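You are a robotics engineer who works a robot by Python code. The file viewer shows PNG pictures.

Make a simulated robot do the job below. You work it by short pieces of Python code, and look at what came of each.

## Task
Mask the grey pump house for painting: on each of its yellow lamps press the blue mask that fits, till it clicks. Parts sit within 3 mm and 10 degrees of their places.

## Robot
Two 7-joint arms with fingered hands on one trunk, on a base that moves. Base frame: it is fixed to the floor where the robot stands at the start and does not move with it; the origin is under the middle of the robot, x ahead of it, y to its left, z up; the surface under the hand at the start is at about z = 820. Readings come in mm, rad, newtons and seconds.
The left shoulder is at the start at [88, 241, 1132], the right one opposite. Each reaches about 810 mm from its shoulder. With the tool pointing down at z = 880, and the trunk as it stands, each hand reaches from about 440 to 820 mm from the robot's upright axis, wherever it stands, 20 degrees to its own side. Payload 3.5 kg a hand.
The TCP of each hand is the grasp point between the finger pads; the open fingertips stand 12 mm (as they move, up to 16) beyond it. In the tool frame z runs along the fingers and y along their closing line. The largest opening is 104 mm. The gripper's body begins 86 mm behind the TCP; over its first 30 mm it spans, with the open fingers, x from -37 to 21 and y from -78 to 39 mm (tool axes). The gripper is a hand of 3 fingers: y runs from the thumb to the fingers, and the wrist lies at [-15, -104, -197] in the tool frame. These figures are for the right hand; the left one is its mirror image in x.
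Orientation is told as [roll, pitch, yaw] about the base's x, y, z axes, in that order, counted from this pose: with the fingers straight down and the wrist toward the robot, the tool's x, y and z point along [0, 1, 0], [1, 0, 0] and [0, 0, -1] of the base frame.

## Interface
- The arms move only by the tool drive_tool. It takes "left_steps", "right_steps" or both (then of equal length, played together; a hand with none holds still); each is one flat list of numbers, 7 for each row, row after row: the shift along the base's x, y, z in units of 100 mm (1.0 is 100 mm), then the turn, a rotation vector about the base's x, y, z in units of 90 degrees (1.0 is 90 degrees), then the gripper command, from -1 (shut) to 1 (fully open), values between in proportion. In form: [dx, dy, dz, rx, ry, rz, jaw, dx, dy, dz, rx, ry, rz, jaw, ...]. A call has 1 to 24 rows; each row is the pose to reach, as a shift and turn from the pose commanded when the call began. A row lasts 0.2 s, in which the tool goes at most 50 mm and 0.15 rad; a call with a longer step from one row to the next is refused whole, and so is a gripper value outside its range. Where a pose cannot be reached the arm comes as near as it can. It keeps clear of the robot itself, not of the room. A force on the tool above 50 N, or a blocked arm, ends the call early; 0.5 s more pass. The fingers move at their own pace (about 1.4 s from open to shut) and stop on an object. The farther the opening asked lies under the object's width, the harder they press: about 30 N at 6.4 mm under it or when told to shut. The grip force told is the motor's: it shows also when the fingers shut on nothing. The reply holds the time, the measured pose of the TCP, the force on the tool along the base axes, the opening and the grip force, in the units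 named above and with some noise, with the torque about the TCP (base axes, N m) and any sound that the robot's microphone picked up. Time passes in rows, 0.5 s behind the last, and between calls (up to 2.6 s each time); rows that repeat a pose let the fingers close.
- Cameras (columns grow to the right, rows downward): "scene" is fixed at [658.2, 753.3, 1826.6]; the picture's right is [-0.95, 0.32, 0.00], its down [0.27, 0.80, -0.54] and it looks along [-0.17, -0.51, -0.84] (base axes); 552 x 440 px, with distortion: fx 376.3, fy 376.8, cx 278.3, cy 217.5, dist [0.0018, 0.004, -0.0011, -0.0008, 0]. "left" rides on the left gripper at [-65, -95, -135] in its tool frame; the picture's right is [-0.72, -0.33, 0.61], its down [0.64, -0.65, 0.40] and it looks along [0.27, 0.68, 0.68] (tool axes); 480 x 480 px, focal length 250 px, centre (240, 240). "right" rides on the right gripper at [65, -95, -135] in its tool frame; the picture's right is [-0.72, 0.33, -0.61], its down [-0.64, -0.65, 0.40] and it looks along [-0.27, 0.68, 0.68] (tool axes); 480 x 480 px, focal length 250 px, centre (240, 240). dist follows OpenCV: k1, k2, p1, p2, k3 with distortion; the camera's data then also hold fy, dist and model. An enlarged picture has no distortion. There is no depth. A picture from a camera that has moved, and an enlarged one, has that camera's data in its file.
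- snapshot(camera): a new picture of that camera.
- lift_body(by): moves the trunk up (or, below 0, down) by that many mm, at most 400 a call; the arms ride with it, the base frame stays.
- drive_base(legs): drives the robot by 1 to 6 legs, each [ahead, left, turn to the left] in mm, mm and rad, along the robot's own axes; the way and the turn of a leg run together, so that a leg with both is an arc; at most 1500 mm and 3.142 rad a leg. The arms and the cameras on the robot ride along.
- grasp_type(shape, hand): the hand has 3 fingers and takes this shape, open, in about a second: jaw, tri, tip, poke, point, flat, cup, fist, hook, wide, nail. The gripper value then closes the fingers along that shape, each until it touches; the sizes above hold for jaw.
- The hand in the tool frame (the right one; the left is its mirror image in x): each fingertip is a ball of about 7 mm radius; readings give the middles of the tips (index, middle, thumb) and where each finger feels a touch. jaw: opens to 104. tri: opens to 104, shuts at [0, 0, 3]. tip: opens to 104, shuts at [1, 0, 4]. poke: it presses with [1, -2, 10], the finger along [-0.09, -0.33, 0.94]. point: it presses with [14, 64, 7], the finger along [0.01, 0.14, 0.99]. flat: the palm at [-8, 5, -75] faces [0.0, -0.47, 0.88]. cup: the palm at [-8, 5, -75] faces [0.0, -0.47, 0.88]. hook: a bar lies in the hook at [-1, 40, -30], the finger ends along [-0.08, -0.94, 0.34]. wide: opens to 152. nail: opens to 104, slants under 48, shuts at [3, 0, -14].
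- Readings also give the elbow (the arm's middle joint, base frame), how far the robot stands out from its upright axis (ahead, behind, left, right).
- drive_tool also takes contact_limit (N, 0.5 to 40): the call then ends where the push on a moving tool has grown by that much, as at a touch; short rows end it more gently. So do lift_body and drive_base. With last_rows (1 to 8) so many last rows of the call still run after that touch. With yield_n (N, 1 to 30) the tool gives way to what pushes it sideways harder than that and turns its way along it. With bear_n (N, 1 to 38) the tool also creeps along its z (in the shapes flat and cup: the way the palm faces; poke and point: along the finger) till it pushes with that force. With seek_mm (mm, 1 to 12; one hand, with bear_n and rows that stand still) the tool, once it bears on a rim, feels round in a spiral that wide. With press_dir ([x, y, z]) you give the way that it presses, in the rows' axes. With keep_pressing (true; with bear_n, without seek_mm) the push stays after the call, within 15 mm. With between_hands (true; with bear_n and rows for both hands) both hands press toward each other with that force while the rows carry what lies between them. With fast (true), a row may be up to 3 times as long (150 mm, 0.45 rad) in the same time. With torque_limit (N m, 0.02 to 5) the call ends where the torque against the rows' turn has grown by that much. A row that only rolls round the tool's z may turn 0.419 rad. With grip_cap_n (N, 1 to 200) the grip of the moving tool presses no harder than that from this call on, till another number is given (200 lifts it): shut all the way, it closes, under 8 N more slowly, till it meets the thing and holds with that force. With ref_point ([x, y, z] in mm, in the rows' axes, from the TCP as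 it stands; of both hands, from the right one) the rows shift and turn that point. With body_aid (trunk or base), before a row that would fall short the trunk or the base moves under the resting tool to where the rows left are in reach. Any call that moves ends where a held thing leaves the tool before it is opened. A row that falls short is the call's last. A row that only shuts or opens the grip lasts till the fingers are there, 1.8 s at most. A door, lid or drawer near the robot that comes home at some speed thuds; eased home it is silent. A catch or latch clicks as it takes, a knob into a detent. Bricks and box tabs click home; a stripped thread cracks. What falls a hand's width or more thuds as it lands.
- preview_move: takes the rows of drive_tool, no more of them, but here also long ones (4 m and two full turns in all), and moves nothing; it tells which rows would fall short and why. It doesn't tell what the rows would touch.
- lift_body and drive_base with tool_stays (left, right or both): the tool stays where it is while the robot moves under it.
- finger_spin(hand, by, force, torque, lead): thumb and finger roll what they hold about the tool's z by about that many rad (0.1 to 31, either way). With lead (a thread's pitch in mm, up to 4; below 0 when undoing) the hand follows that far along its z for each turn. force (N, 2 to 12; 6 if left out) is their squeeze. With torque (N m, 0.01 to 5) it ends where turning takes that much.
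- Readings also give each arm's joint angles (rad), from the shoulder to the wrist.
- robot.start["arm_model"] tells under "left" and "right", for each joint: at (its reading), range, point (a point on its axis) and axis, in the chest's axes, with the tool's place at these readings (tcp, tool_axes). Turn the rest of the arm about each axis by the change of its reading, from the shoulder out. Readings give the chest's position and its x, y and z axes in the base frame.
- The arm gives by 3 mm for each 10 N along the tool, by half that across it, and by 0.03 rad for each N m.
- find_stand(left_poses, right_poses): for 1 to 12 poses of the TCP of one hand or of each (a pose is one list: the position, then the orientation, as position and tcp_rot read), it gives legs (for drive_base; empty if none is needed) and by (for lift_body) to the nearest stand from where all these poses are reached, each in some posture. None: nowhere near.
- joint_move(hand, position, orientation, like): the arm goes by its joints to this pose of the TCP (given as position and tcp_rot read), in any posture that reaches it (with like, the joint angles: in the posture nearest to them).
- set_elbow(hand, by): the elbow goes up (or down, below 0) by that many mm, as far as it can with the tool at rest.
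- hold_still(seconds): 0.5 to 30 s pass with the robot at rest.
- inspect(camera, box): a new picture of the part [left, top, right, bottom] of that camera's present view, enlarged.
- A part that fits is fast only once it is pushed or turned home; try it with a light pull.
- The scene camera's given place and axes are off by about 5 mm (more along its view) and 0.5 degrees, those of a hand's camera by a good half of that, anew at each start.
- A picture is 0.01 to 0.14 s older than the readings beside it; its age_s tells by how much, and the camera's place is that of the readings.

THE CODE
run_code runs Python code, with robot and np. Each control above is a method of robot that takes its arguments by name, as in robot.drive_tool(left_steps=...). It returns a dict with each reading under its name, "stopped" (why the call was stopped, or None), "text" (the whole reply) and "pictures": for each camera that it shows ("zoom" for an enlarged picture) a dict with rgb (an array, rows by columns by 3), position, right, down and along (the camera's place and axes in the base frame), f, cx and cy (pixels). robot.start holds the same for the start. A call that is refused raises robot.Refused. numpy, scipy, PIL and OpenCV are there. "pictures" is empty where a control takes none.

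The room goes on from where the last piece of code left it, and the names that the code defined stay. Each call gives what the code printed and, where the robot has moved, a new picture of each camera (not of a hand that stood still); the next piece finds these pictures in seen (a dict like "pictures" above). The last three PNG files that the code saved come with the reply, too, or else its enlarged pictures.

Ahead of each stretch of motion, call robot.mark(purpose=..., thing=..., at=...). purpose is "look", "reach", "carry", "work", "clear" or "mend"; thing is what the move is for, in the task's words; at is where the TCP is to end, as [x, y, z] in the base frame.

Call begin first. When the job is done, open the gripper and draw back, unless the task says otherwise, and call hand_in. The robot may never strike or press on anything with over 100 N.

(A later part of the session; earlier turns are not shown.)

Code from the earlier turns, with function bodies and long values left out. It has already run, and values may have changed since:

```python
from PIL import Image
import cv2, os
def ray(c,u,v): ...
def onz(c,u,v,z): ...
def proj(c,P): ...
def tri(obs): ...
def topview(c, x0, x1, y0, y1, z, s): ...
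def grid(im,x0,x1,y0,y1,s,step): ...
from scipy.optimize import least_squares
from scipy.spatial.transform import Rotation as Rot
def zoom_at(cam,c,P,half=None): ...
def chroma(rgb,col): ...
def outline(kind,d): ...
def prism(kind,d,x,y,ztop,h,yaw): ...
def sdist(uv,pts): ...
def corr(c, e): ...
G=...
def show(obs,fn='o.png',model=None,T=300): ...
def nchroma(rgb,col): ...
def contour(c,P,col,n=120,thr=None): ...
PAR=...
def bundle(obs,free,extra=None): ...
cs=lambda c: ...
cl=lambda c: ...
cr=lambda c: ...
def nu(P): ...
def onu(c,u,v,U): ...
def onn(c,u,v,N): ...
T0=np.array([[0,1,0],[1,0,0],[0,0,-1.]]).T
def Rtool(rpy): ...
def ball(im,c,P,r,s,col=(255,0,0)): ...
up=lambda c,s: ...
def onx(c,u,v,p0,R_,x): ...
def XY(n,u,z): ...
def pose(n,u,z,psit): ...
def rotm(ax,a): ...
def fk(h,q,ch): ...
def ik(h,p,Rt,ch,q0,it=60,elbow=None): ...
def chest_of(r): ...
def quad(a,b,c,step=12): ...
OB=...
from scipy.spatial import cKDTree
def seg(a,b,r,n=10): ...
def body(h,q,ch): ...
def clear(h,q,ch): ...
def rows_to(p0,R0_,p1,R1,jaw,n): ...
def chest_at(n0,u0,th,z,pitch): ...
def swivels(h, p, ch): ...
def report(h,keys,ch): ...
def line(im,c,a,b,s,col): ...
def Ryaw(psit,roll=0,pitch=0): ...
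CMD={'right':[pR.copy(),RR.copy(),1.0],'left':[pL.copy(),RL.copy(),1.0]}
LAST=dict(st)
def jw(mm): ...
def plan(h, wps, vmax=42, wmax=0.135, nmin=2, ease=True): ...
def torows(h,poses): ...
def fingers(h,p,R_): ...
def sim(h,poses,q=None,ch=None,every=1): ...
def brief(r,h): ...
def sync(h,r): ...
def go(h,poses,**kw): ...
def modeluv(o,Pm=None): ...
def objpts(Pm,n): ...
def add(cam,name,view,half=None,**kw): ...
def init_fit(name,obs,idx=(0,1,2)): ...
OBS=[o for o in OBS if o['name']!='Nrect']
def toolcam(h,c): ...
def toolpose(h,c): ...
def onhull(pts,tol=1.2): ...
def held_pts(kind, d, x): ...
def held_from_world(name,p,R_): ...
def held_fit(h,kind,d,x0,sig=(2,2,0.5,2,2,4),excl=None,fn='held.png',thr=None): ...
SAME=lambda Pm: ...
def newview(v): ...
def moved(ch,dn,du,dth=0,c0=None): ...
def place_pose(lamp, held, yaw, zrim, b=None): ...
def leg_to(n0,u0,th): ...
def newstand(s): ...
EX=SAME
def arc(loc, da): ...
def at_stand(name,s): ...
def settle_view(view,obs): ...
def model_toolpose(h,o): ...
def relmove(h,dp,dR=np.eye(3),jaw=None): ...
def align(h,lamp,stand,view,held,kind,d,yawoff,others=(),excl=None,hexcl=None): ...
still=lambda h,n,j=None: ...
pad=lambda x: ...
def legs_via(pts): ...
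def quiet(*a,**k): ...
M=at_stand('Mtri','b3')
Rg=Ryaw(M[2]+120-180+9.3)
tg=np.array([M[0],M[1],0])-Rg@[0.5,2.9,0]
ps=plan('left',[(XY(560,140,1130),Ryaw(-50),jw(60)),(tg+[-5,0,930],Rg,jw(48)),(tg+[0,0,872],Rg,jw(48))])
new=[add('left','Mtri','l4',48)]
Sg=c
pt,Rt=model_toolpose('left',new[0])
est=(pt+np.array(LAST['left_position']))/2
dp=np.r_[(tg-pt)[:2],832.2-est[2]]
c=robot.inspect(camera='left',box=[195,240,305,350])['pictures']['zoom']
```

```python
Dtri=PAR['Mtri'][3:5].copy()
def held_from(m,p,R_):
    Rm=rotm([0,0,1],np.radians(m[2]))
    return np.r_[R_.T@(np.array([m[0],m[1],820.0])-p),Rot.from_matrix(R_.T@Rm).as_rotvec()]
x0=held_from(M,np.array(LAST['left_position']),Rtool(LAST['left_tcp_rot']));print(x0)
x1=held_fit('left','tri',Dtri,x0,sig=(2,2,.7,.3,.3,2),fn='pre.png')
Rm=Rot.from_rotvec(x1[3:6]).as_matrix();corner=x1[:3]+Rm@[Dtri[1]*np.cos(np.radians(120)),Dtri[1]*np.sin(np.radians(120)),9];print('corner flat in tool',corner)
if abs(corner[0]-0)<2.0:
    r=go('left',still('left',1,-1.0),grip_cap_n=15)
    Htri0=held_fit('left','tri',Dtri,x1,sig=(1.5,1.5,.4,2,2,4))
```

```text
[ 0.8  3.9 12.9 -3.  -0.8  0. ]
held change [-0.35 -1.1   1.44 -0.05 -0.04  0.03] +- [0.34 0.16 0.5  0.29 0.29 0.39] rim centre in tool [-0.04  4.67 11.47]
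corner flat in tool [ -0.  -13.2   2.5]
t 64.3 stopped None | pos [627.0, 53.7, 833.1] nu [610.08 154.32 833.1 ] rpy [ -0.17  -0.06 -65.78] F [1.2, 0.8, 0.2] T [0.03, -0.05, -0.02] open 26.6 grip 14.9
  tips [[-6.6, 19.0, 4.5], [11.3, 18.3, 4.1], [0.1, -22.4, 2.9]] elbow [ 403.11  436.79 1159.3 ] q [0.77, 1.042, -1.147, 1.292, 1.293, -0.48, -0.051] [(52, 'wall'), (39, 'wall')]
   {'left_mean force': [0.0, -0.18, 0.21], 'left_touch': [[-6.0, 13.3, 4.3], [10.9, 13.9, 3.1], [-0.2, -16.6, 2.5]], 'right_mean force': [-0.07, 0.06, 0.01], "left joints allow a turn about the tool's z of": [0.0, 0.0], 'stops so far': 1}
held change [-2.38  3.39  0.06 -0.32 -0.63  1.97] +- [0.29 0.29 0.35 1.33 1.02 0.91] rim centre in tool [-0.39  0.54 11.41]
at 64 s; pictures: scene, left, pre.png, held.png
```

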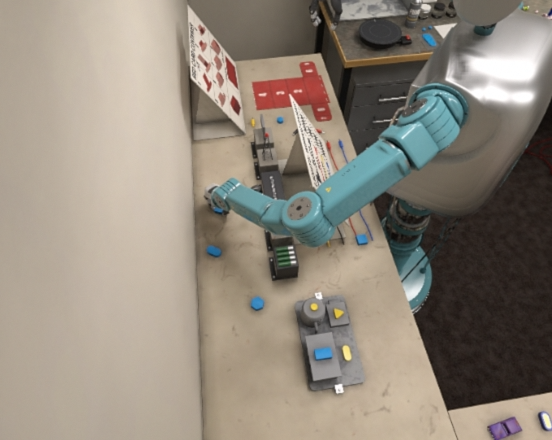

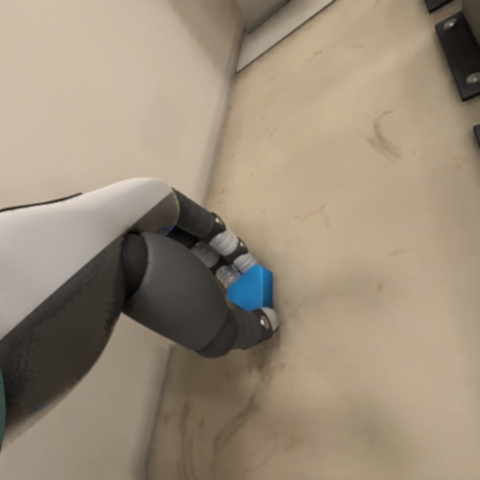

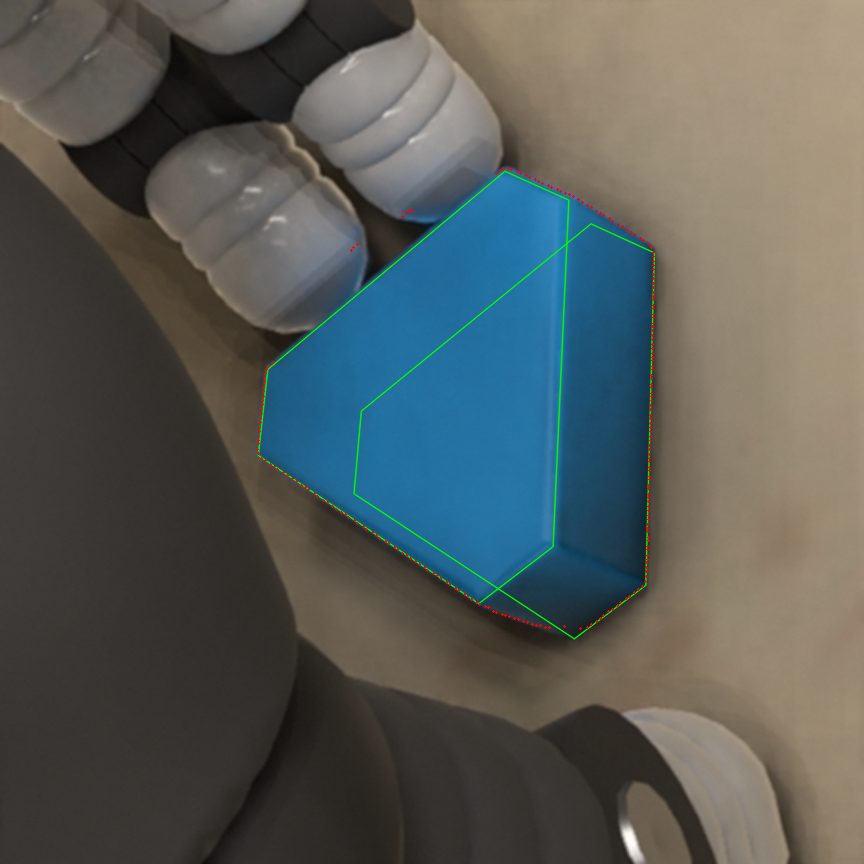

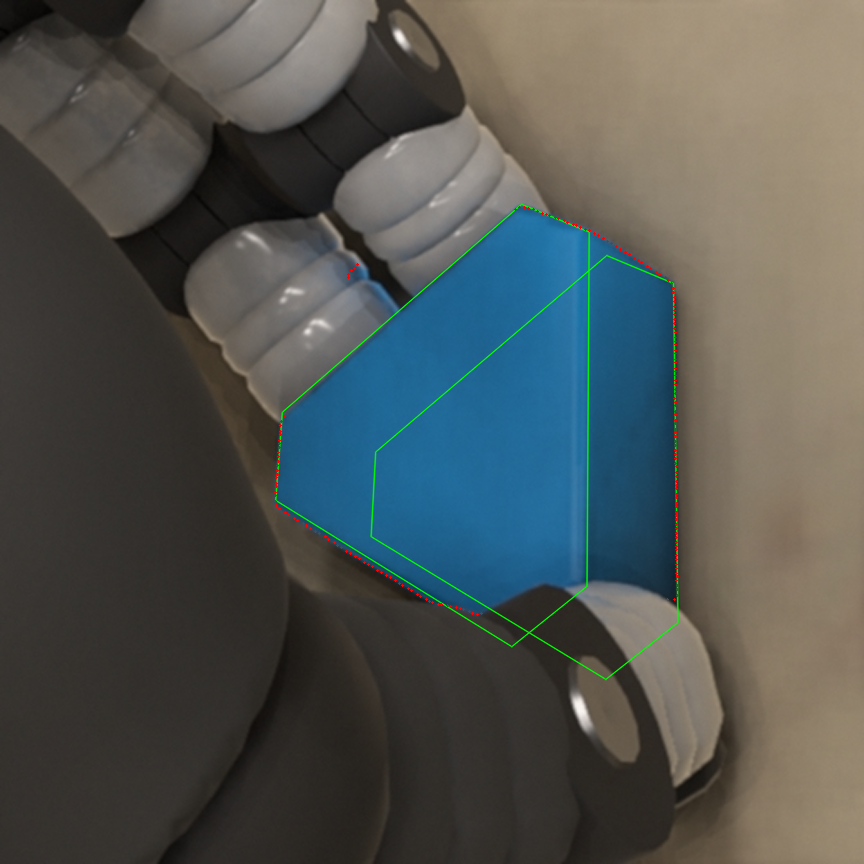

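```python
newview('l5')
o=dict(cam='left',name='Mtri',c=c,pts=contour(c,G['Mtri'],'b',thr=0.55),view='l5',stand='b3');OBS.append(o)
settle_view('l5',[o]);quiet(OBS,[k for k in PAR],extra=EX)
with np.printoptions(precision=2):
    for k in ('left','right','b3','v_l4','v_l5','Mtri','Mobl','Ltri','Lobl'): print(k,PAR[k])
pt,Rt=model_toolpose('left',o);print(pt,toolpose('left',c)[0])
Dtri=PAR['Mtri'][3:5].copy()
def held_fit(h,kind,d,x0,sig=(2,2,0.5,2,2,4),excl=None,fn='held.png',thr=0.55):
    box=[185,240,285,340] if h=='right' else [195,240,295,340]
    c=robot.inspect(camera=h,box=box)['pictures']['zoom'];ct=toolcam(h,c)
    allp=contour(ct,x0[:3],'b',n=300,thr=thr);pts=onhull(allp,3)
    R0_=Rot.from_rotvec(x0[3:6])
    def mk(e): return np.r_[x0[:3]+R0_.apply(e[:3]),(R0_*Rot.from_rotvec(np.radians(e[3:6]))).as_rotvec()]
    def f(e,rob):
        dd=sdist(proj(ct,held_pts(kind,d,mk(e))),pts)-e[6]
        dd=np.sign(dd)*np.sqrt(rob*np.log1p(dd**2/rob))
        return np.r_[dd*0.25,e[:6]/np.array(sig),e[6]/0.7]
    e=np.zeros(7)
    for rob in (60,8,1.5):
        if rob==1.5: pts=allp[np.abs(sdist(proj(ct,held_pts(kind,d,mk(e))),allp))<3.5]
        if excl is not None: pts=pts[~excl(pts)]
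        s=least_squares(f,e,args=(rob,));e=s.x
    x=mk(e)
    with np.printoptions(precision=2): print('held change',e,'+-',np.sqrt(np.diag(np.linalg.inv(s.jac.T@s.jac))),'rim centre in tool',x[:3])
    im=up(c,1.8);uv=proj(ct,held_pts(kind,d,x))*1.8+.4;k=len(uv)//2
    for part in (uv[:k],uv[k:]): cv2.polylines(im,[np.round(part*16).astype(np.int32)],True,(0,255,0),1,cv2.LINE_AA,4)
    for q in pts: cv2.circle(im,(int(q[0]*1.8+.9),int(q[1]*1.8+.9)),1,(255,0,0),-1)
    Image.fromarray(im).save(fn);return x
x=Htri0.copy();x[2]=(pt[2]+833.0)/2-820;x[3:]=x1[3:]
Htri0=held_fit('left','tri',Dtri,x,sig=(2,2,.25,1,1,4))
Lp=at_stand('Ltri','b3');yawT=Lp[2]-240;print(Lp,yawT)
p1,R1=place_pose(Lp,Htri0,yawT,Lp[5]+32);p2,_=place_pose(Lp,Htri0,yawT,Lp[5]-8)
print(nu(p1),np.degrees(Rot.from_matrix(R1@T0.T).as_euler('xyz')))
ps=plan('left',[(CMD['left'][0]+[0,0,35],CMD['left'][1],-1),(XY(585,230,945),Ryaw(-68),-1),(XY(520,400,975),Ryaw(-90),-1),(XY(380,515,965),Ryaw(-112),-1),(p1+[0,0,25],R1,-1),(p1,R1,-1)])
sim('left',ps+[(p2,R1,-1)]);print(robot.preview_move(left_steps=torows('left',ps+[(p2,R1,-1)]))['text'])
```

```text
left [-1.18 -0.54  5.25 -0.05 -0.07  0.02]
right [ 1.17 -0.5   3.53  0.08  0.06  0.18]
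b3 [0.06 0.23 0.05]
v_l4 [ 0.25  0.13  0.16 -0.    0.01  0.  ]
v_l5 [-0.38 -0.34  0.05  0.01 -0.01  0.  ]
Mtri [628.72  50.64  -5.96  12.19  17.95]
Mobl [678.6  195.66 -42.81  43.87  23.8 ]
Ltri [406.36 491.65 170.91   8.82  14.67 853.93]
Lobl [421.23 589.43  80.71  37.3   17.43 837.64]
[627.6  55.2 830.3] [627.3  55.6 830. ]
held change [0.41 0.1  0.08 0.34 0.24 2.42 0.63] +- [0.2  0.15 0.24 0.82 0.66 0.56 0.34] rim centre in tool [ 0.02  0.65 11.58]
[406.3 491.8 171.    8.8  14.7 853.9] -69.04080519316432
[321.9 551.7 897.5] [  -0.1   -0.4 -131.3]
0 [610.  155.8 856.3] True [(52, 'wall'), (38, 'wall')] (25, 'wall') elb [ 403.   447.8 1169.6] [ 0.8  1.1 -1.1  1.4  1.3 -0.5 -0. ]
1 [606.9 165.3 894.1] True [(53, 'wall'), (42, 'wall')] (29, 'wall') elb [ 402.5  467.2 1191.3] [ 0.8  1.2 -1.1  1.5  1.3 -0.6 -0. ]
2 [598.  192.  922.5] True [(57, 'wall'), (51, 'wall')] (41, 'wall') elb [ 395.   493.8 1216. ] [ 0.8  1.3 -1.1  1.6  1.5 -0.6 -0.2]
3 [586.9 224.5 942.8] True [(62, 'wall'), (63, 'wall')] (56, 'wall') elb [ 383.3  518.6 1240.8] [ 0.8  1.4 -1.1  1.6  1.7 -0.6 -0.4]
4 [574.6 260.8 954.6] True [(68, 'wall'), (73, 'wall')] (72, 'wall') elb [ 369.6  538.8 1265.9] [ 0.7  1.5 -1.1  1.7  1.9 -0.6 -0.7]
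5 [562.2 297.8 963.3] True [(75, 'wall'), (82, 'wall')] (88, 'wall') elb [ 356.   553.5 1290.7] [ 0.7  1.7 -1.1  1.7  2.2 -0.6 -1. ]
6 [548.9 335.1 969.7] True [(82, 'wall'), (91, 'wall')] (100, 'boxes') elb [ 342.6  564.1 1311.7] [ 0.7  1.7 -1.2  1.7  2.4 -0.7 -1.3]
7 [533.9 372.  973.8] True [(90, 'wall'), (101, 'wall')] (86, 'boxes') elb [ 329.3  572.6 1326.6] [ 0.7  1.8 -1.3  1.7  2.6 -0.7 -1.5]
8 [515.4 407.5 975. ] True [(99, 'wall'), (113, 'wall')] (82, 'boxes') elb [ 316.8  579.8 1336.9] [ 0.8  1.9 -1.4  1.6  2.7 -0.8 -1.7]
9 [489.1 437.5 974.2] True [(117, 'wall'), (128, 'boxes')] (87, 'boxes') elb [ 302.6  586.7 1347.4] [ 0.8  1.9 -1.5  1.6  2.7 -0.9 -1.9]
10 [458.  462.7 972.6] True [(140, 'wall'), (139, 'boxes')] (87, 'boxes') elb [ 287.2  592.9 1357.9] [ 0.8  2.  -1.6  1.7  2.7 -0.9 -2. ]
11 [425.  485.2 970.1] True [(165, 'wall'), (149, 'house')] (66, 'house') elb [ 271.7  598.1 1367.1] [ 0.8  2.1 -1.7  1.7  2.7 -1.  -2.2]
12 [391.6 507.1 966.6] True [(172, 'house'), (138, 'house')] (58, 'house') elb [ 257.3  602.1 1374.5] [ 0.8  2.1 -1.7  1.8  2.7 -1.  -2.3]
13 [359.1 528.8 958.4] True [(164, 'house'), (129, 'house')] (49, 'house') elb [ 247.2  605.3 1377.1] [ 0.9  2.1 -1.8  1.8  2.7 -1.  -2.5]
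14 [329.7 547.  938.7] True [(146, 'house'), (113, 'house')] (39, 'house') elb [ 245.7  608.2 1370. ] [ 0.9  2.1 -2.   1.8  2.7 -1.  -2.6]
15 [321.9 551.7 911.5] True [(120, 'house'), (90, 'house')] (30, 'house') elb [ 256.2  609.2 1352.1] [ 0.9  2.1 -2.1  1.7  2.7 -1.  -2.7]
16 [321.9 551.7 897.5] True [(106, 'house'), (77, 'house')] (24, 'house') elb [ 263.1  608.7 1341.8] [ 1.   2.  -2.1  1.7  2.7 -0.9 -2.7]
17 [321.9 551.7 857.5] True [(68, 'house'), (42, 'house')] (22, 'house') elb [ 284.3  603.6 1311.2] [ 1.1  1.9 -2.3  1.6  2.8 -0.9 -2.8]
every row is in reach
left fingertips at the last pose, as now bent (base frame): [[390.0, 482.0, 854.0], [402.0, 471.0, 854.0], [421.0, 509.0, 855.0]]
at 64 s; pictures: scene, held.png
```

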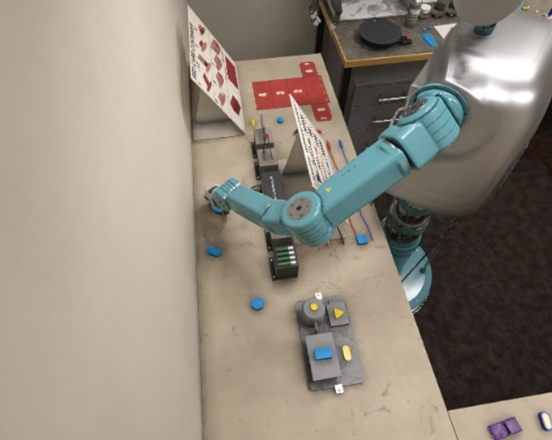

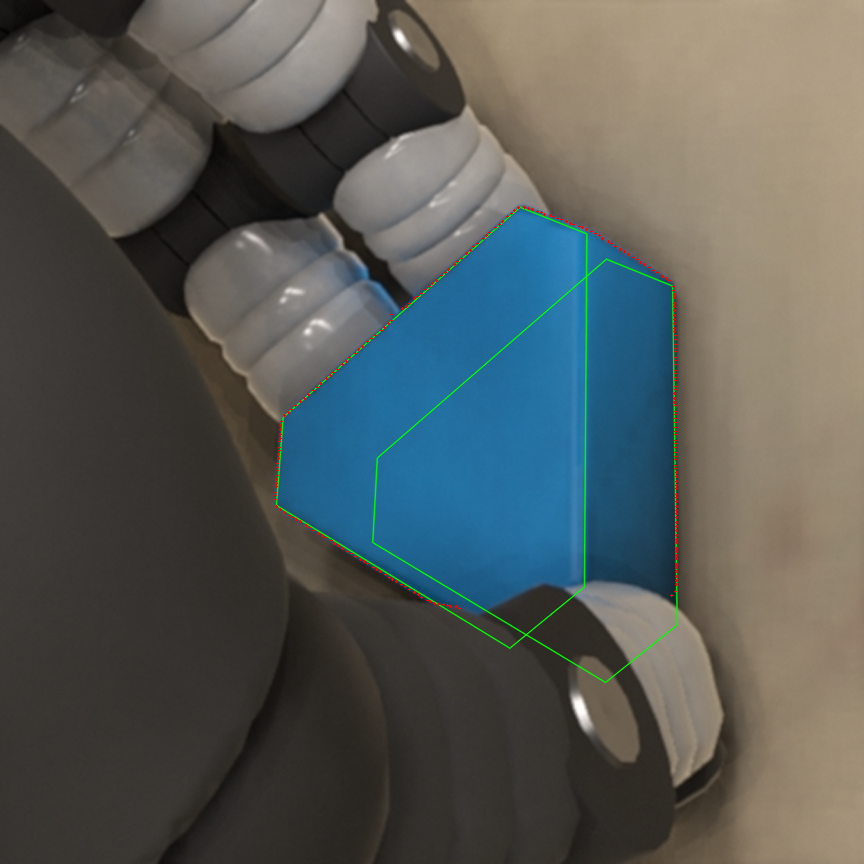

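```python
robot.mark(purpose='carry',thing='blue triangular mask',at=[float(x) for x in p2])
r=go('left',ps)
def align(h,lamp,stand,view,held,kind,d,yawoff,others=(),excl=None,hexcl=None,zs=.3,full=False):
    newview(view)
    obs=[add(h,lamp,view,48)]+[add(h,n,view,45) for n in others]
    for o in obs: o['stand']=stand;o['all']=o['pts'].copy();o['pts']=onhull(o['pts'])
    held=held_fit(h,kind,d,held,sig=(1,1,zs,1,1,3),excl=hexcl)
    o=obs[0];uvm=proj(toolcam(h,o['c']),held_pts(kind,d,held));o['pts']=o['pts'][sdist(uvm,o['pts'])>5]
    if excl is not None: o['pts']=o['pts'][~excl(o['pts'])]
    settle_view(view,obs);quiet(obs,['v_'+view])
    for o in obs: o['pts']=o['pts'][np.abs(sdist(modeluv(o),o['pts']))<4]
    if full: quiet(OBS,[k for k in PAR],extra=EX)
    else: quiet(obs,['v_'+view])
    show(obs,'post.png',model=modeluv,T=600)
    pt,Rt=model_toolpose(h,obs[0]);Lp=at_stand(lamp,stand)
    Rm=Rt@Rot.from_rotvec(held[3:6]).as_matrix();ym=np.degrees(np.arctan2(Rm[1,0],Rm[0,0]))
    yaw=ym if yawoff is None else Lp[2]+yawoff*np.round((ym-Lp[2])/yawoff)
    pd,Rd=place_pose(Lp,held,yaw,Lp[5])
    with np.printoptions(precision=2): print('view',PAR['v_'+view],'model tool',pt,'cam tool',toolpose(h,obs[0]['c'])[0],'read',LAST[h+'_position'],'cmd',CMD[h][0],'\nrim centre off',np.r_[Lp[:2],Lp[5]]-(pt+Rt@held[:3]),'delta',pd-pt,np.degrees(Rot.from_matrix(Rd@Rt.T).as_rotvec()))
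    return held,pd-pt,Rd@Rt.T
Htri,dp,dR=align('left','Ltri','b3','l6',Htri0,'tri',Dtri,120)
```

```text
t 68.1 stopped None | pos [407.9, 492.9, 896.4] nu [322.88 552.34 896.4 ] rpy [   0.     -0.57 -130.98] F [-0.3, 0.8, 0.0] T [0.02, -0.01, -0.04] open 25.8 grip 14.9
  tips [[-5.1, 17.6, 3.8], [10.8, 18.1, 4.1], [0.1, -22.4, 2.9]] elbow [ 233.04  623.86 1324.3 ] q [1.213, 2.1, -2.196, 1.674, 2.501, -1.021, -2.532] [(106, 'house'), (76, 'house')]
   {'left_touch': [[-5.6, 14.5, 4.1], [10.8, 13.6, 3.4], [0.2, -17.3, 2.9]], "left joints allow a turn about the tool's z of": [4.189, -1.396], 'stops so far': 1}
held change [ 0.41  0.55  0.1   0.34 -0.38 -0.33  0.5 ] +- [0.22 0.16 0.28 0.78 0.65 0.55 0.34] rim centre in tool [ 0.64  0.36 11.48]
view [ 1.75 -1.7   0.18  0.06  0.06 -0.03] model tool [404.77 492.46 895.99] cam tool [407.18 491.35 896.55] read [407.9, 492.9, 896.4] cmd [406.83 492.39 897.5 ] 
rim centre off [  1.45   0.18 -30.6 ] delta [  1.49   0.07 -30.59] [0.57 0.2  0.18]
at 68 s; pictures: scene, left, held.png, post.png
```

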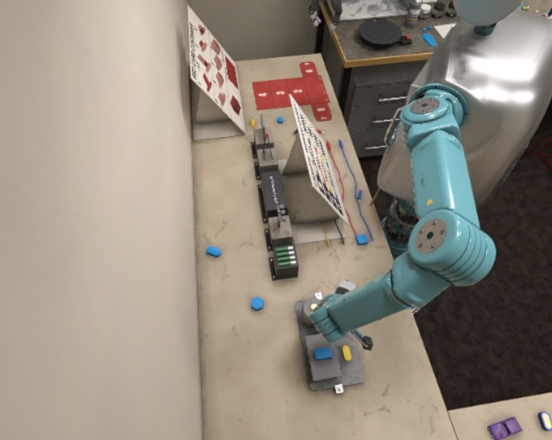

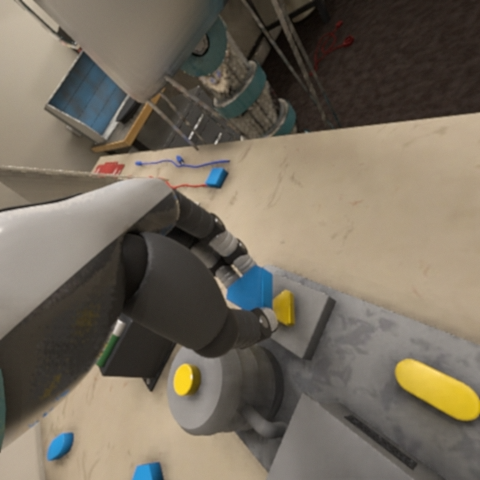

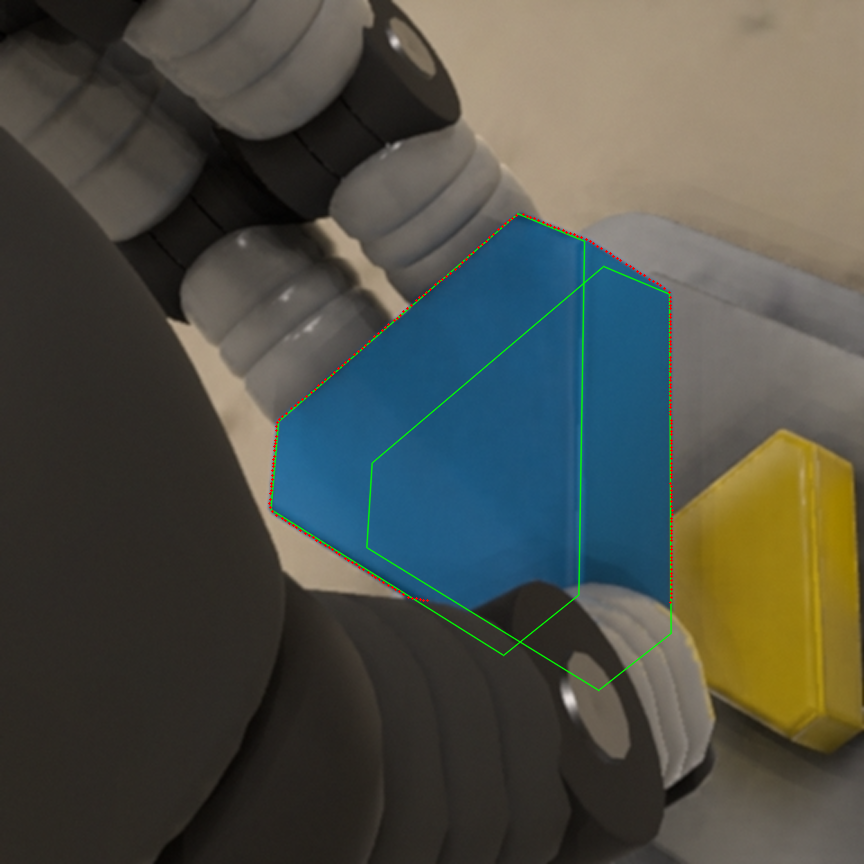

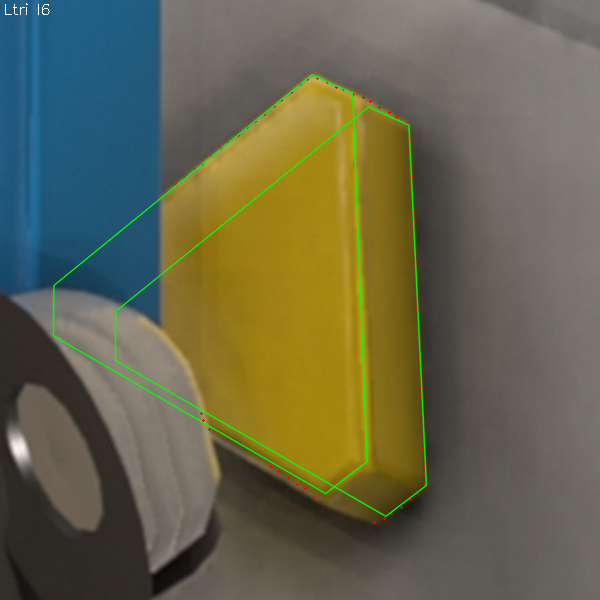

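```python
OBS=[o for o in OBS if o['view']!='l6']
Htri,dp,dR=align('left','Ltri','b3','l6',Htri0,'tri',Dtri,120,others=('Lobl','Lrnd','Mobl'),full=True)
with np.printoptions(precision=2):
    for k in ('left','right','b3','v_l4','v_l5','Mobl','Ltri','Lobl','Lrnd','hL'): print(k,PAR[k])
o5=[o for o in OBS if o['view']=='l5'][0];print(model_toolpose('left',o5)[0])
```

```text
held change [ 0.41  0.55  0.1   0.33 -0.37 -0.34  0.51] +- [0.22 0.16 0.28 0.78 0.65 0.55 0.34] rim centre in tool [ 0.64  0.36 11.47]
view [ 0.46 -0.25 -0.09  0.03  0.01 -0.03] model tool [406.72 491.75 896.43] cam tool [407.18 491.35 896.55] read [407.9, 492.9, 896.4] cmd [406.83 492.39 897.5 ] 
rim centre off [  0.65  -0.25 -31.06] delta [  0.69  -0.38 -31.05] [ 0.61  0.21 -0.08]
left [-0.93 -1.08  6.04  0.   -0.06  0.06]
right [ 1.09 -0.45  3.83  0.06  0.09  0.21]
b3 [ 0.23 -0.42 -0.  ]
v_l4 [-0.02 -0.03  0.21  0.   -0.    0.  ]
v_l5 [-0.7  -0.54  0.07  0.02 -0.02  0.  ]
Mobl [678.92 195.14 -42.58  43.91  23.84]
Ltri [407.25 491.1  170.74   8.86  14.71 853.9 ]
Lobl [422.24 588.7   80.66  37.3   17.45 837.75]
Lrnd [471.89 471.22   7.82  17.46   0.   905.55]
hL [7.76]
[627.8  55.  830.6]
at 68 s; pictures: held.png, post.png
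```

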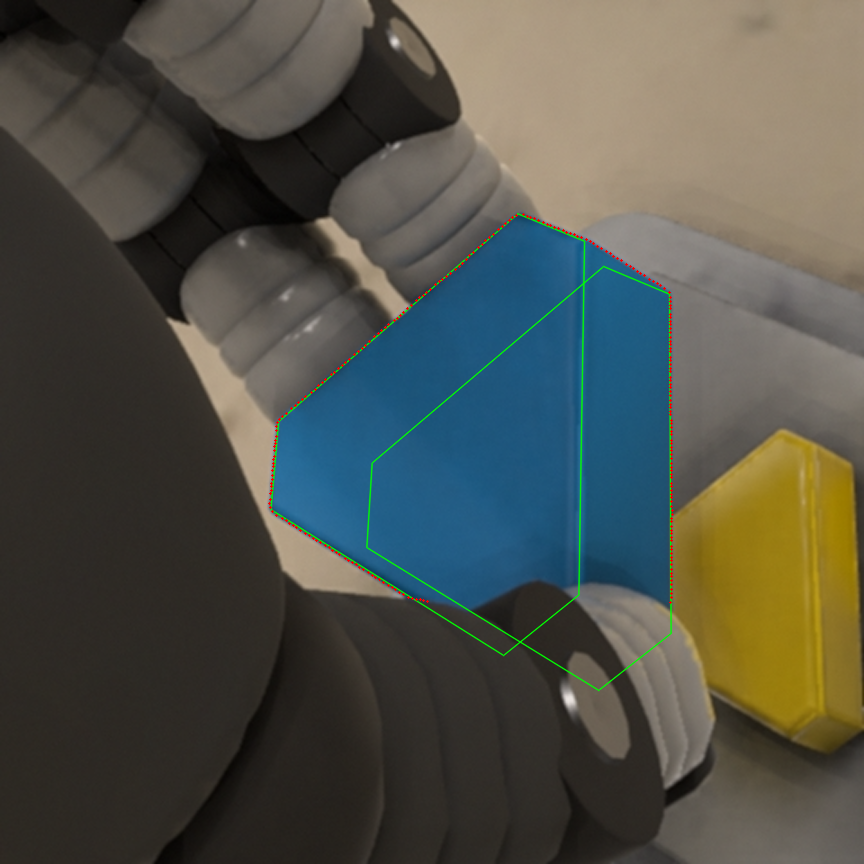

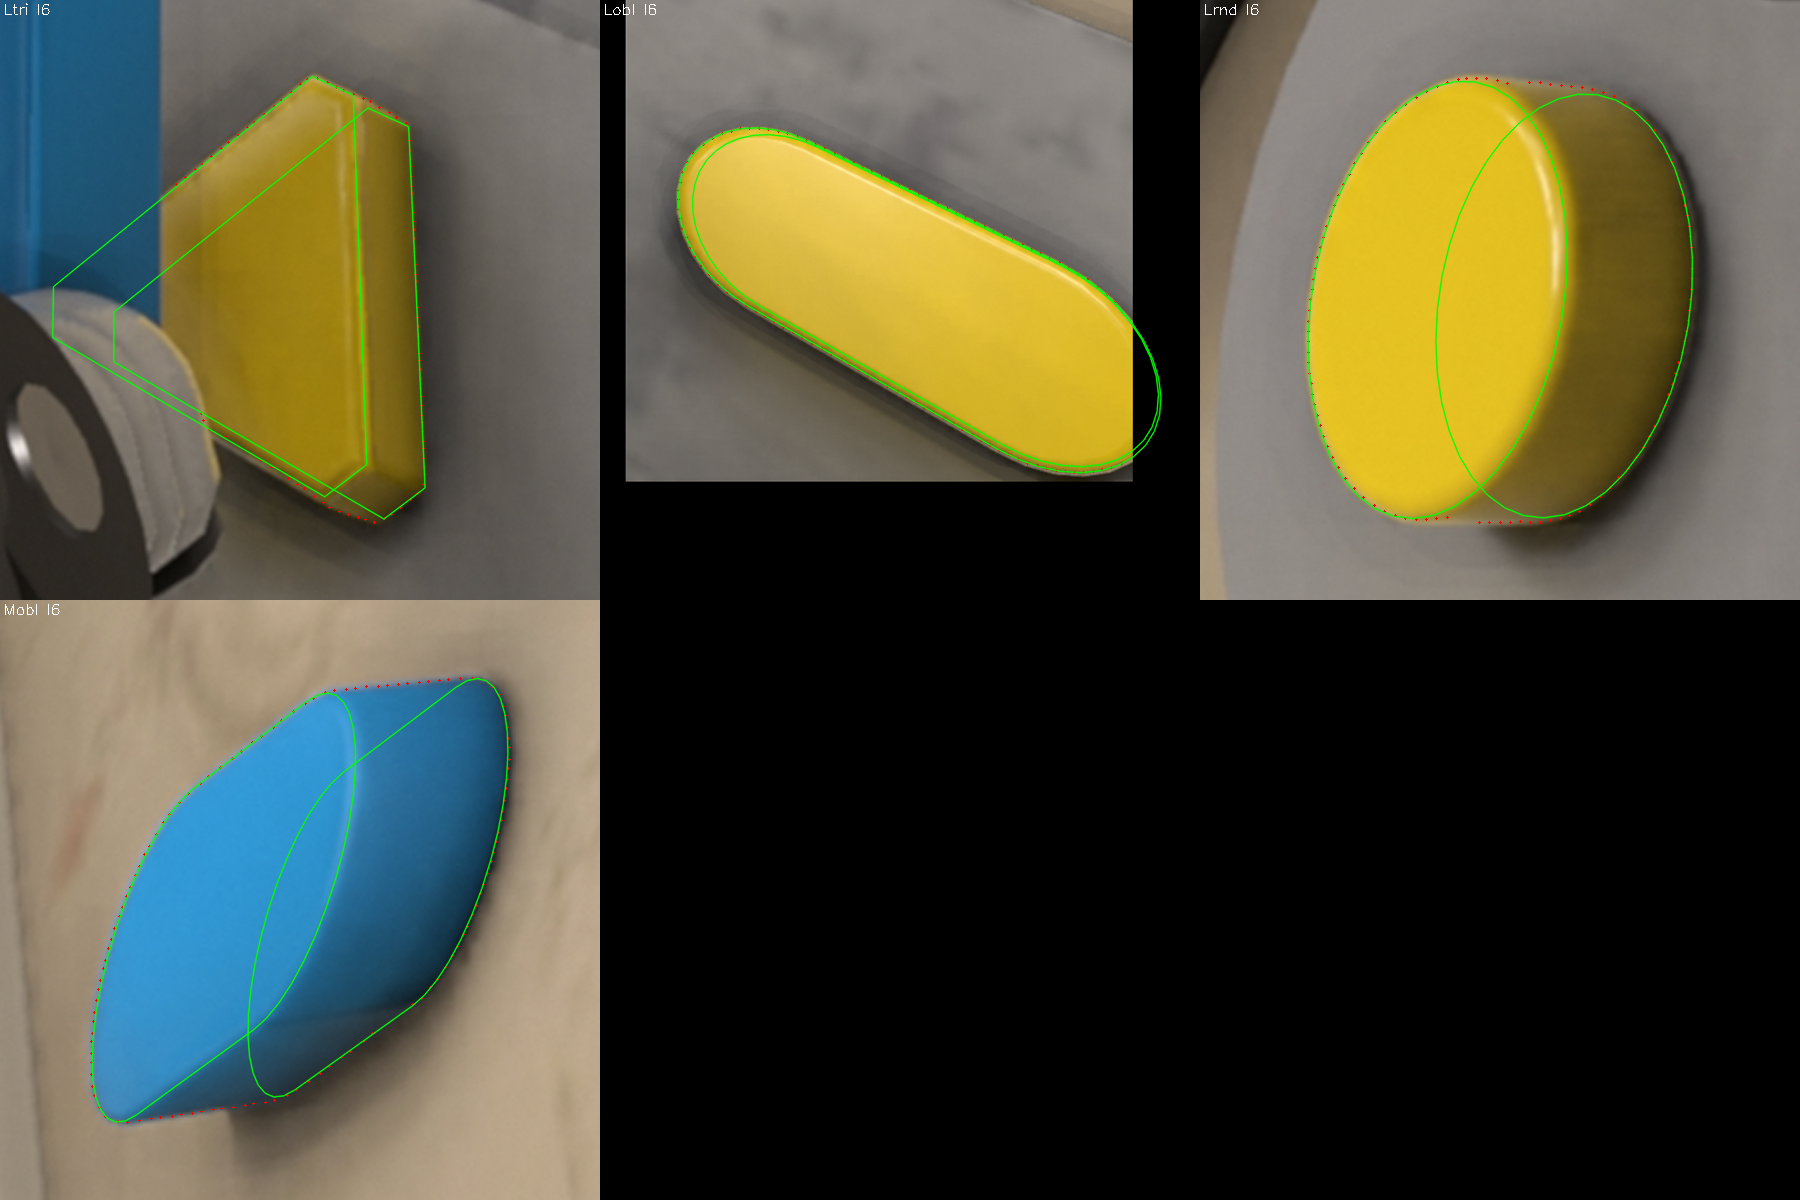

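```python
Htri=held_fit('left','tri',Dtri,Htri,sig=(1.5,1.5,.4,1,1,3))
o6=[o for o in OBS if o['view']=='l6'][0];pt,Rt=model_toolpose('left',o6);Lp=at_stand('Ltri','b3')
pd,Rd=place_pose(Lp,Htri,Lp[2]-240,Lp[5]);print(pd-pt)
r=go('left',plan('left',[relmove('left',pd-pt+[0,0,3.5],Rd@Rt.T)],vmax=16,nmin=3))
Htri,dp,dR=align('left','Ltri','b3','l7',Htri,'tri',Dtri,120,others=('Lrnd','Lobl'))
```

```text
held change [-0.3  -0.78  0.09  0.26 -0.08  0.04  0.21] +- [0.28 0.19 0.36 0.77 0.65 0.54 0.37] rim centre in tool [ 0.01  0.91 11.4 ]
[  1.6  -0.4 -31.1]
t 69.4 stopped None | pos [410.1, 491.4, 870.4] nu [325.3  551.21 870.4 ] rpy [  -0.8    -0.34 -131.55] F [0.2, 0.0, 0.0] T [0.01, 0.0, -0.01] open 25.8 grip 15.4
  tips [[-5.1, 17.6, 3.8], [10.8, 18.1, 4.1], [0.1, -22.4, 2.9]] elbow [ 250.19  618.16 1304.6 ] q [1.283, 2.019, -2.313, 1.609, 2.527, -0.979, -2.564] [(78, 'house'), (50, 'house')]
   {'left_touch': [[-5.8, 13.9, 4.2], [11.2, 12.9, 3.7], [-0.3, -16.6, 3.5]], "left joints allow a turn about the tool's z of": [4.014, -1.571], 'stops so far': 1}
held change [-0.05  0.05  0.05  0.16  0.04  0.01  0.27] +- [0.22 0.16 0.28 0.78 0.65 0.55 0.35] rim centre in tool [-0.02  0.84 11.35]
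view [-1.01  1.1   1.21 -0.02 -0.06 -0.04] model tool [408.41 490.43 868.89] cam tool [407.29 492.02 869.5 ] read [410.1, 491.4, 870.4] cmd [408.4  492.01 869.86] 
rim centre off [-0.18  0.84 -3.65] delta [-0.12  0.89 -3.66] [-0.23  0.31  0.34]
at 69 s; pictures: scene, left, held.png, post.png
```

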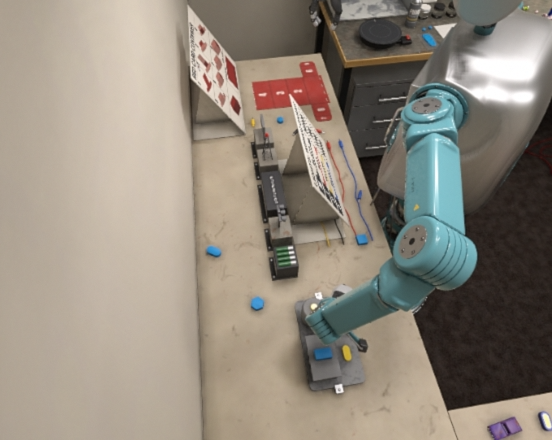

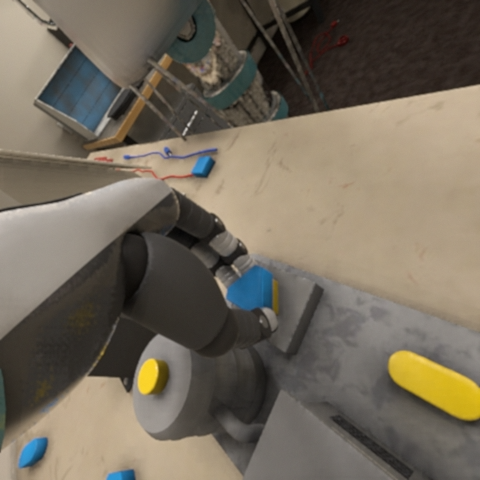

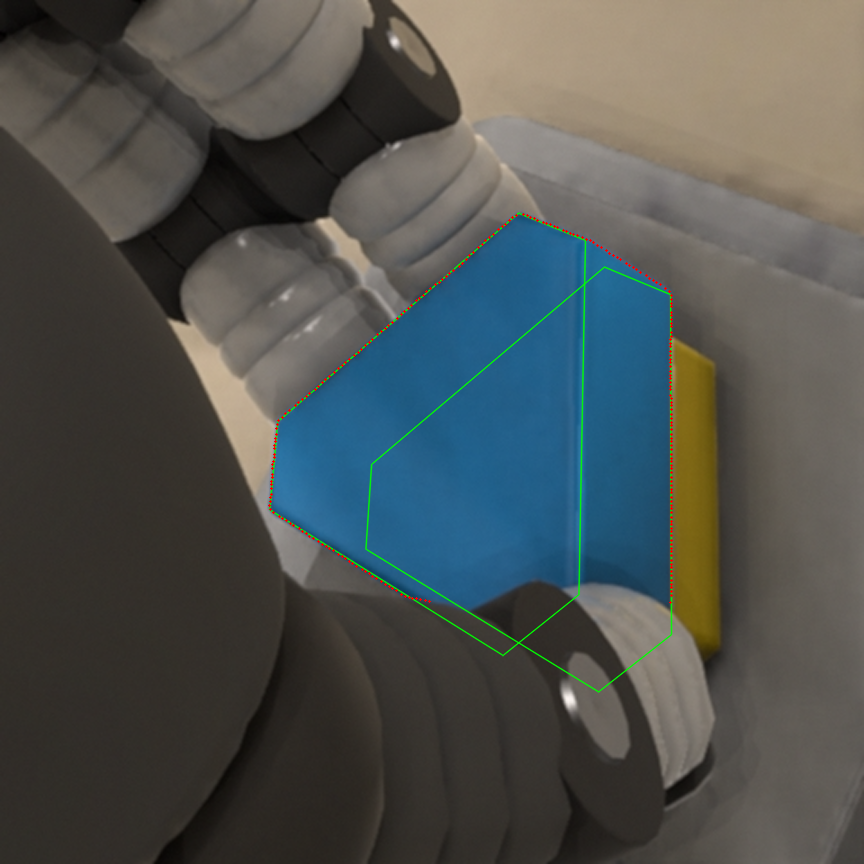

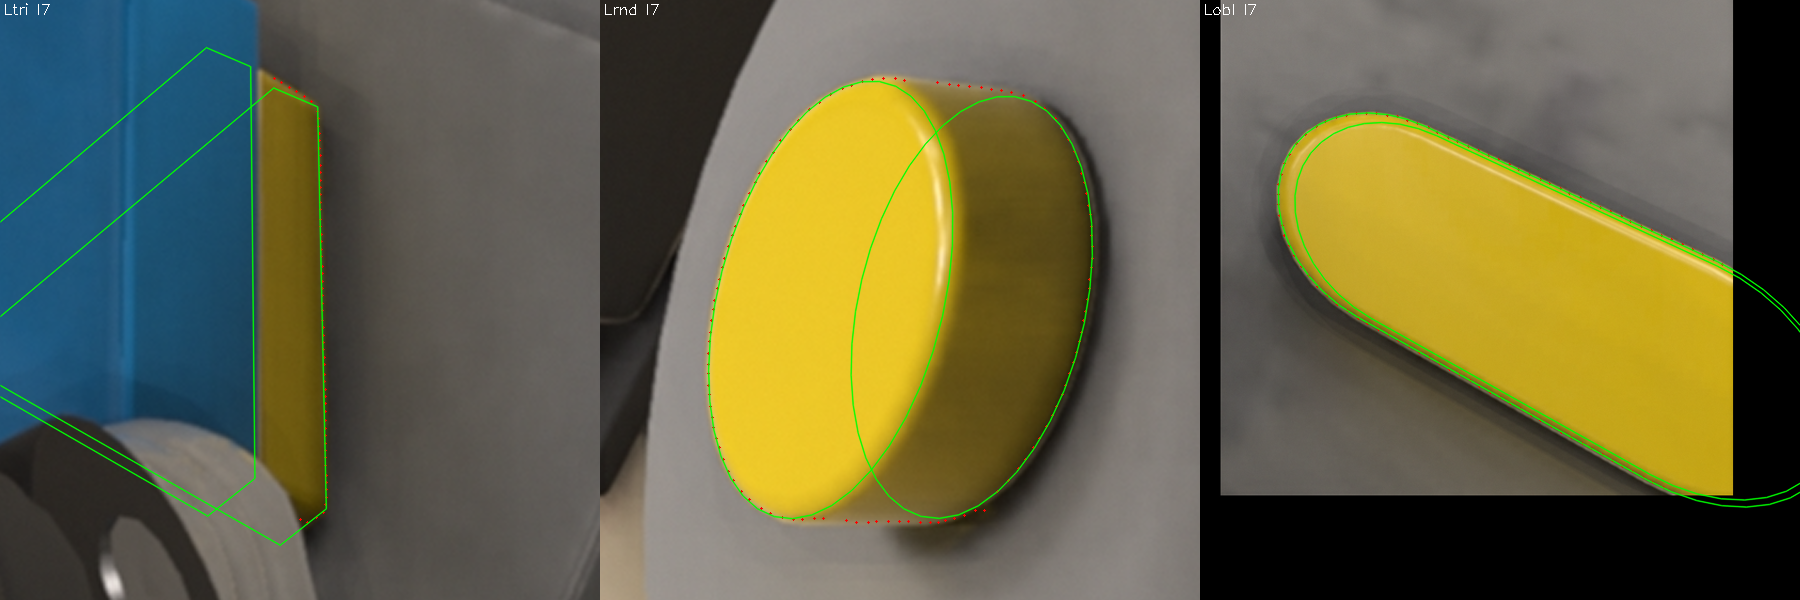

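```python
robot.mark(purpose='work',thing='blue triangular mask on the triangular lamp',at=[float(x) for x in CMD['left'][0]+dp-[0,0,8]])
ztop=LAST['left_position'][2]+dp[2]
ps=[relmove('left',dp*[.8,.8,.45],dR),relmove('left',dp+[0,0,0.3],dR)]+[relmove('left',dp-[0,0,z],dR) for z in (2.5,5,7.5)]
r=go('left',ps,contact_limit=5)
print('depth',ztop-r['left_position'][2])
if ztop-r['left_position'][2]>5.5:
    r=go('left',[relmove('left',np.array([0,0,-z])) for z in (2.5,5,7,7.5,7.5,7.5)])
c=robot.inspect(camera='left',box=[195,240,305,350])['pictures']['zoom'];Image.fromarray(up(c,1.5)).save('a.png')
```

```text
t 70.8 stopped None | pos [409.3, 492.6, 858.5] nu [324.31 552.27 858.5 ] rpy [  -0.69   -0.29 -131.15] F [0.9, -0.2, 0.8] T [0.0, -0.03, -0.01] open 25.8 grip 15.2
  tips [[-5.1, 17.6, 3.8], [10.8, 18.1, 4.1], [0.1, -22.4, 2.9]] elbow [ 251.48  619.58 1297.1 ] q [1.358, 2.007, -2.386, 1.574, 2.524, -0.974, -2.567] [(69, 'house'), (41, 'house')]
   {'left_touch': [[-5.8, 14.7, 4.3], [10.9, 12.7, 4.3], [0.3, -17.2, 3.3]], "left joints allow a turn about the tool's z of": [4.014, -1.92], 'stops so far': 1}
depth 8.239833385486122
t 72.3 stopped None | pos [408.3, 492.4, 858.3] nu [323.36 551.91 858.3 ] rpy [  -0.8    -0.23 -131.04] F [0.6, -0.6, 19.1] T [0.26, -0.18, -0.03] open 25.8 grip 15.4
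  tips [[-5.1, 17.6, 3.8], [10.8, 18.1, 4.1], [0.1, -22.4, 2.9]] elbow [ 247.89  617.98 1287.9 ] q [1.428, 2.025, -2.417, 1.564, 2.471, -0.995, -2.532] [(68, 'house'), (41, 'house')]
   {'left_mean force': [1.26, 0.72, 20.26], 'left_touch': [[-6.1, 13.4, 4.1], [10.9, 12.5, 4.4], [-1.6, -21.2, 6.8]], 'right_mean force': [-0.03, 0.02, -0.38], "left joints allow a turn about the tool's z of": [3.84, -1.745], 'heard': 'snap', 'stops so far': 1}
at 72 s; pictures: scene, left, a.png
```

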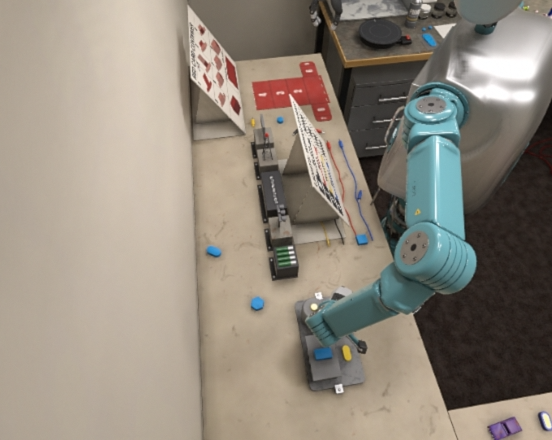

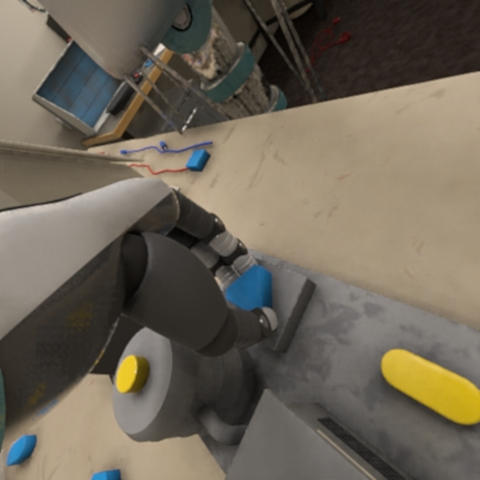

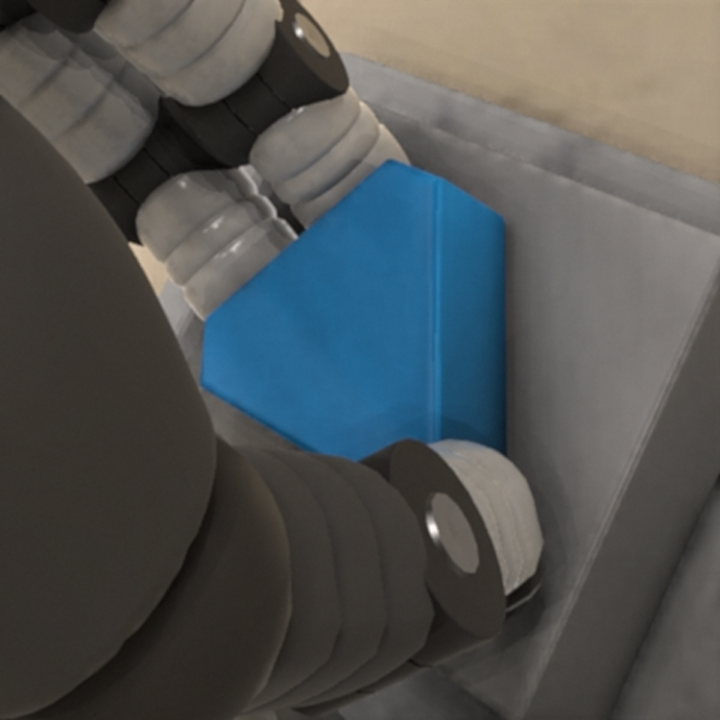

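```python
def pull_check(h,unload,k=2.8,want=1.3):
    r=go(h,[relmove(h,np.array([0,0,z*unload])) for z in (0.4,0.8,1,1,1,1)])
    tot=0
    for i in range(3):
        F=np.array(r[h+'_mean force'])
        if 'heard' in r or F[2]<-0.8: break
        dz=min((F[2]+want)/k,1.2);dxy=np.clip(F[:2]*0.15,-.5,.5);tot+=dz
        r=go(h,[relmove(h,np.r_[dxy,dz]*s) for s in (0.7,1,1,1,1)])
    return r,tot
r,tot=pull_check('left',7.3)
```

```text
t 73.5 stopped None | pos [408.0, 492.4, 858.8] nu [323.06 551.86 858.8 ] rpy [  -0.92   -0.63 -131.15] F [2.5, -0.2, 1.2] T [0.02, -0.02, 0.01] open 25.8 grip 14.8
  tips [[-5.1, 17.6, 3.8], [10.8, 18.1, 4.1], [0.1, -22.4, 2.9]] elbow [ 243.7   619.43 1287.1 ] q [1.429, 2.028, -2.416, 1.564, 2.473, -1.004, -2.534] [(68, 'house'), (41, 'house')]
   {'left_mean force': [1.85, -0.16, 1.32], 'left_touch': [[-6.6, 14.0, 4.6], [11.8, 13.2, 3.5], [-0.4, -16.6, 3.3]], 'right_mean force': [-0.15, 0.02, -0.2], "left joints allow a turn about the tool's z of": [4.014, -1.92], 'stops so far': 1}
t 74.6 stopped None | pos [409.2, 492.4, 858.6] nu [324.25 552.06 858.6 ] rpy [  -0.92   -0.74 -131.09] F [0.8, 0.9, -2.2] T [0.01, -0.02, -0.02] open 25.3 grip 14.8
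  tips [[-5.1, 17.6, 3.8], [10.8, 18.1, 4.1], [0.1, -22.4, 2.9]] elbow [ 246.51  623.33 1291.  ] q [1.428, 2.028, -2.414, 1.564, 2.471, -1.005, -2.534] [(68, 'house'), (41, 'house')]
   {'left_mean force': [0.51, -0.22, -2.37], 'left_touch': [[-5.5, 14.5, 3.8], [11.6, 13.0, 4.2], [-0.1, -16.6, 2.5]], 'right_mean force': [-0.09, -0.09, -0.12], "left joints allow a turn about the tool's z of": [4.014, -1.92], 'stops so far': 1}
at 75 s; pictures: scene
```

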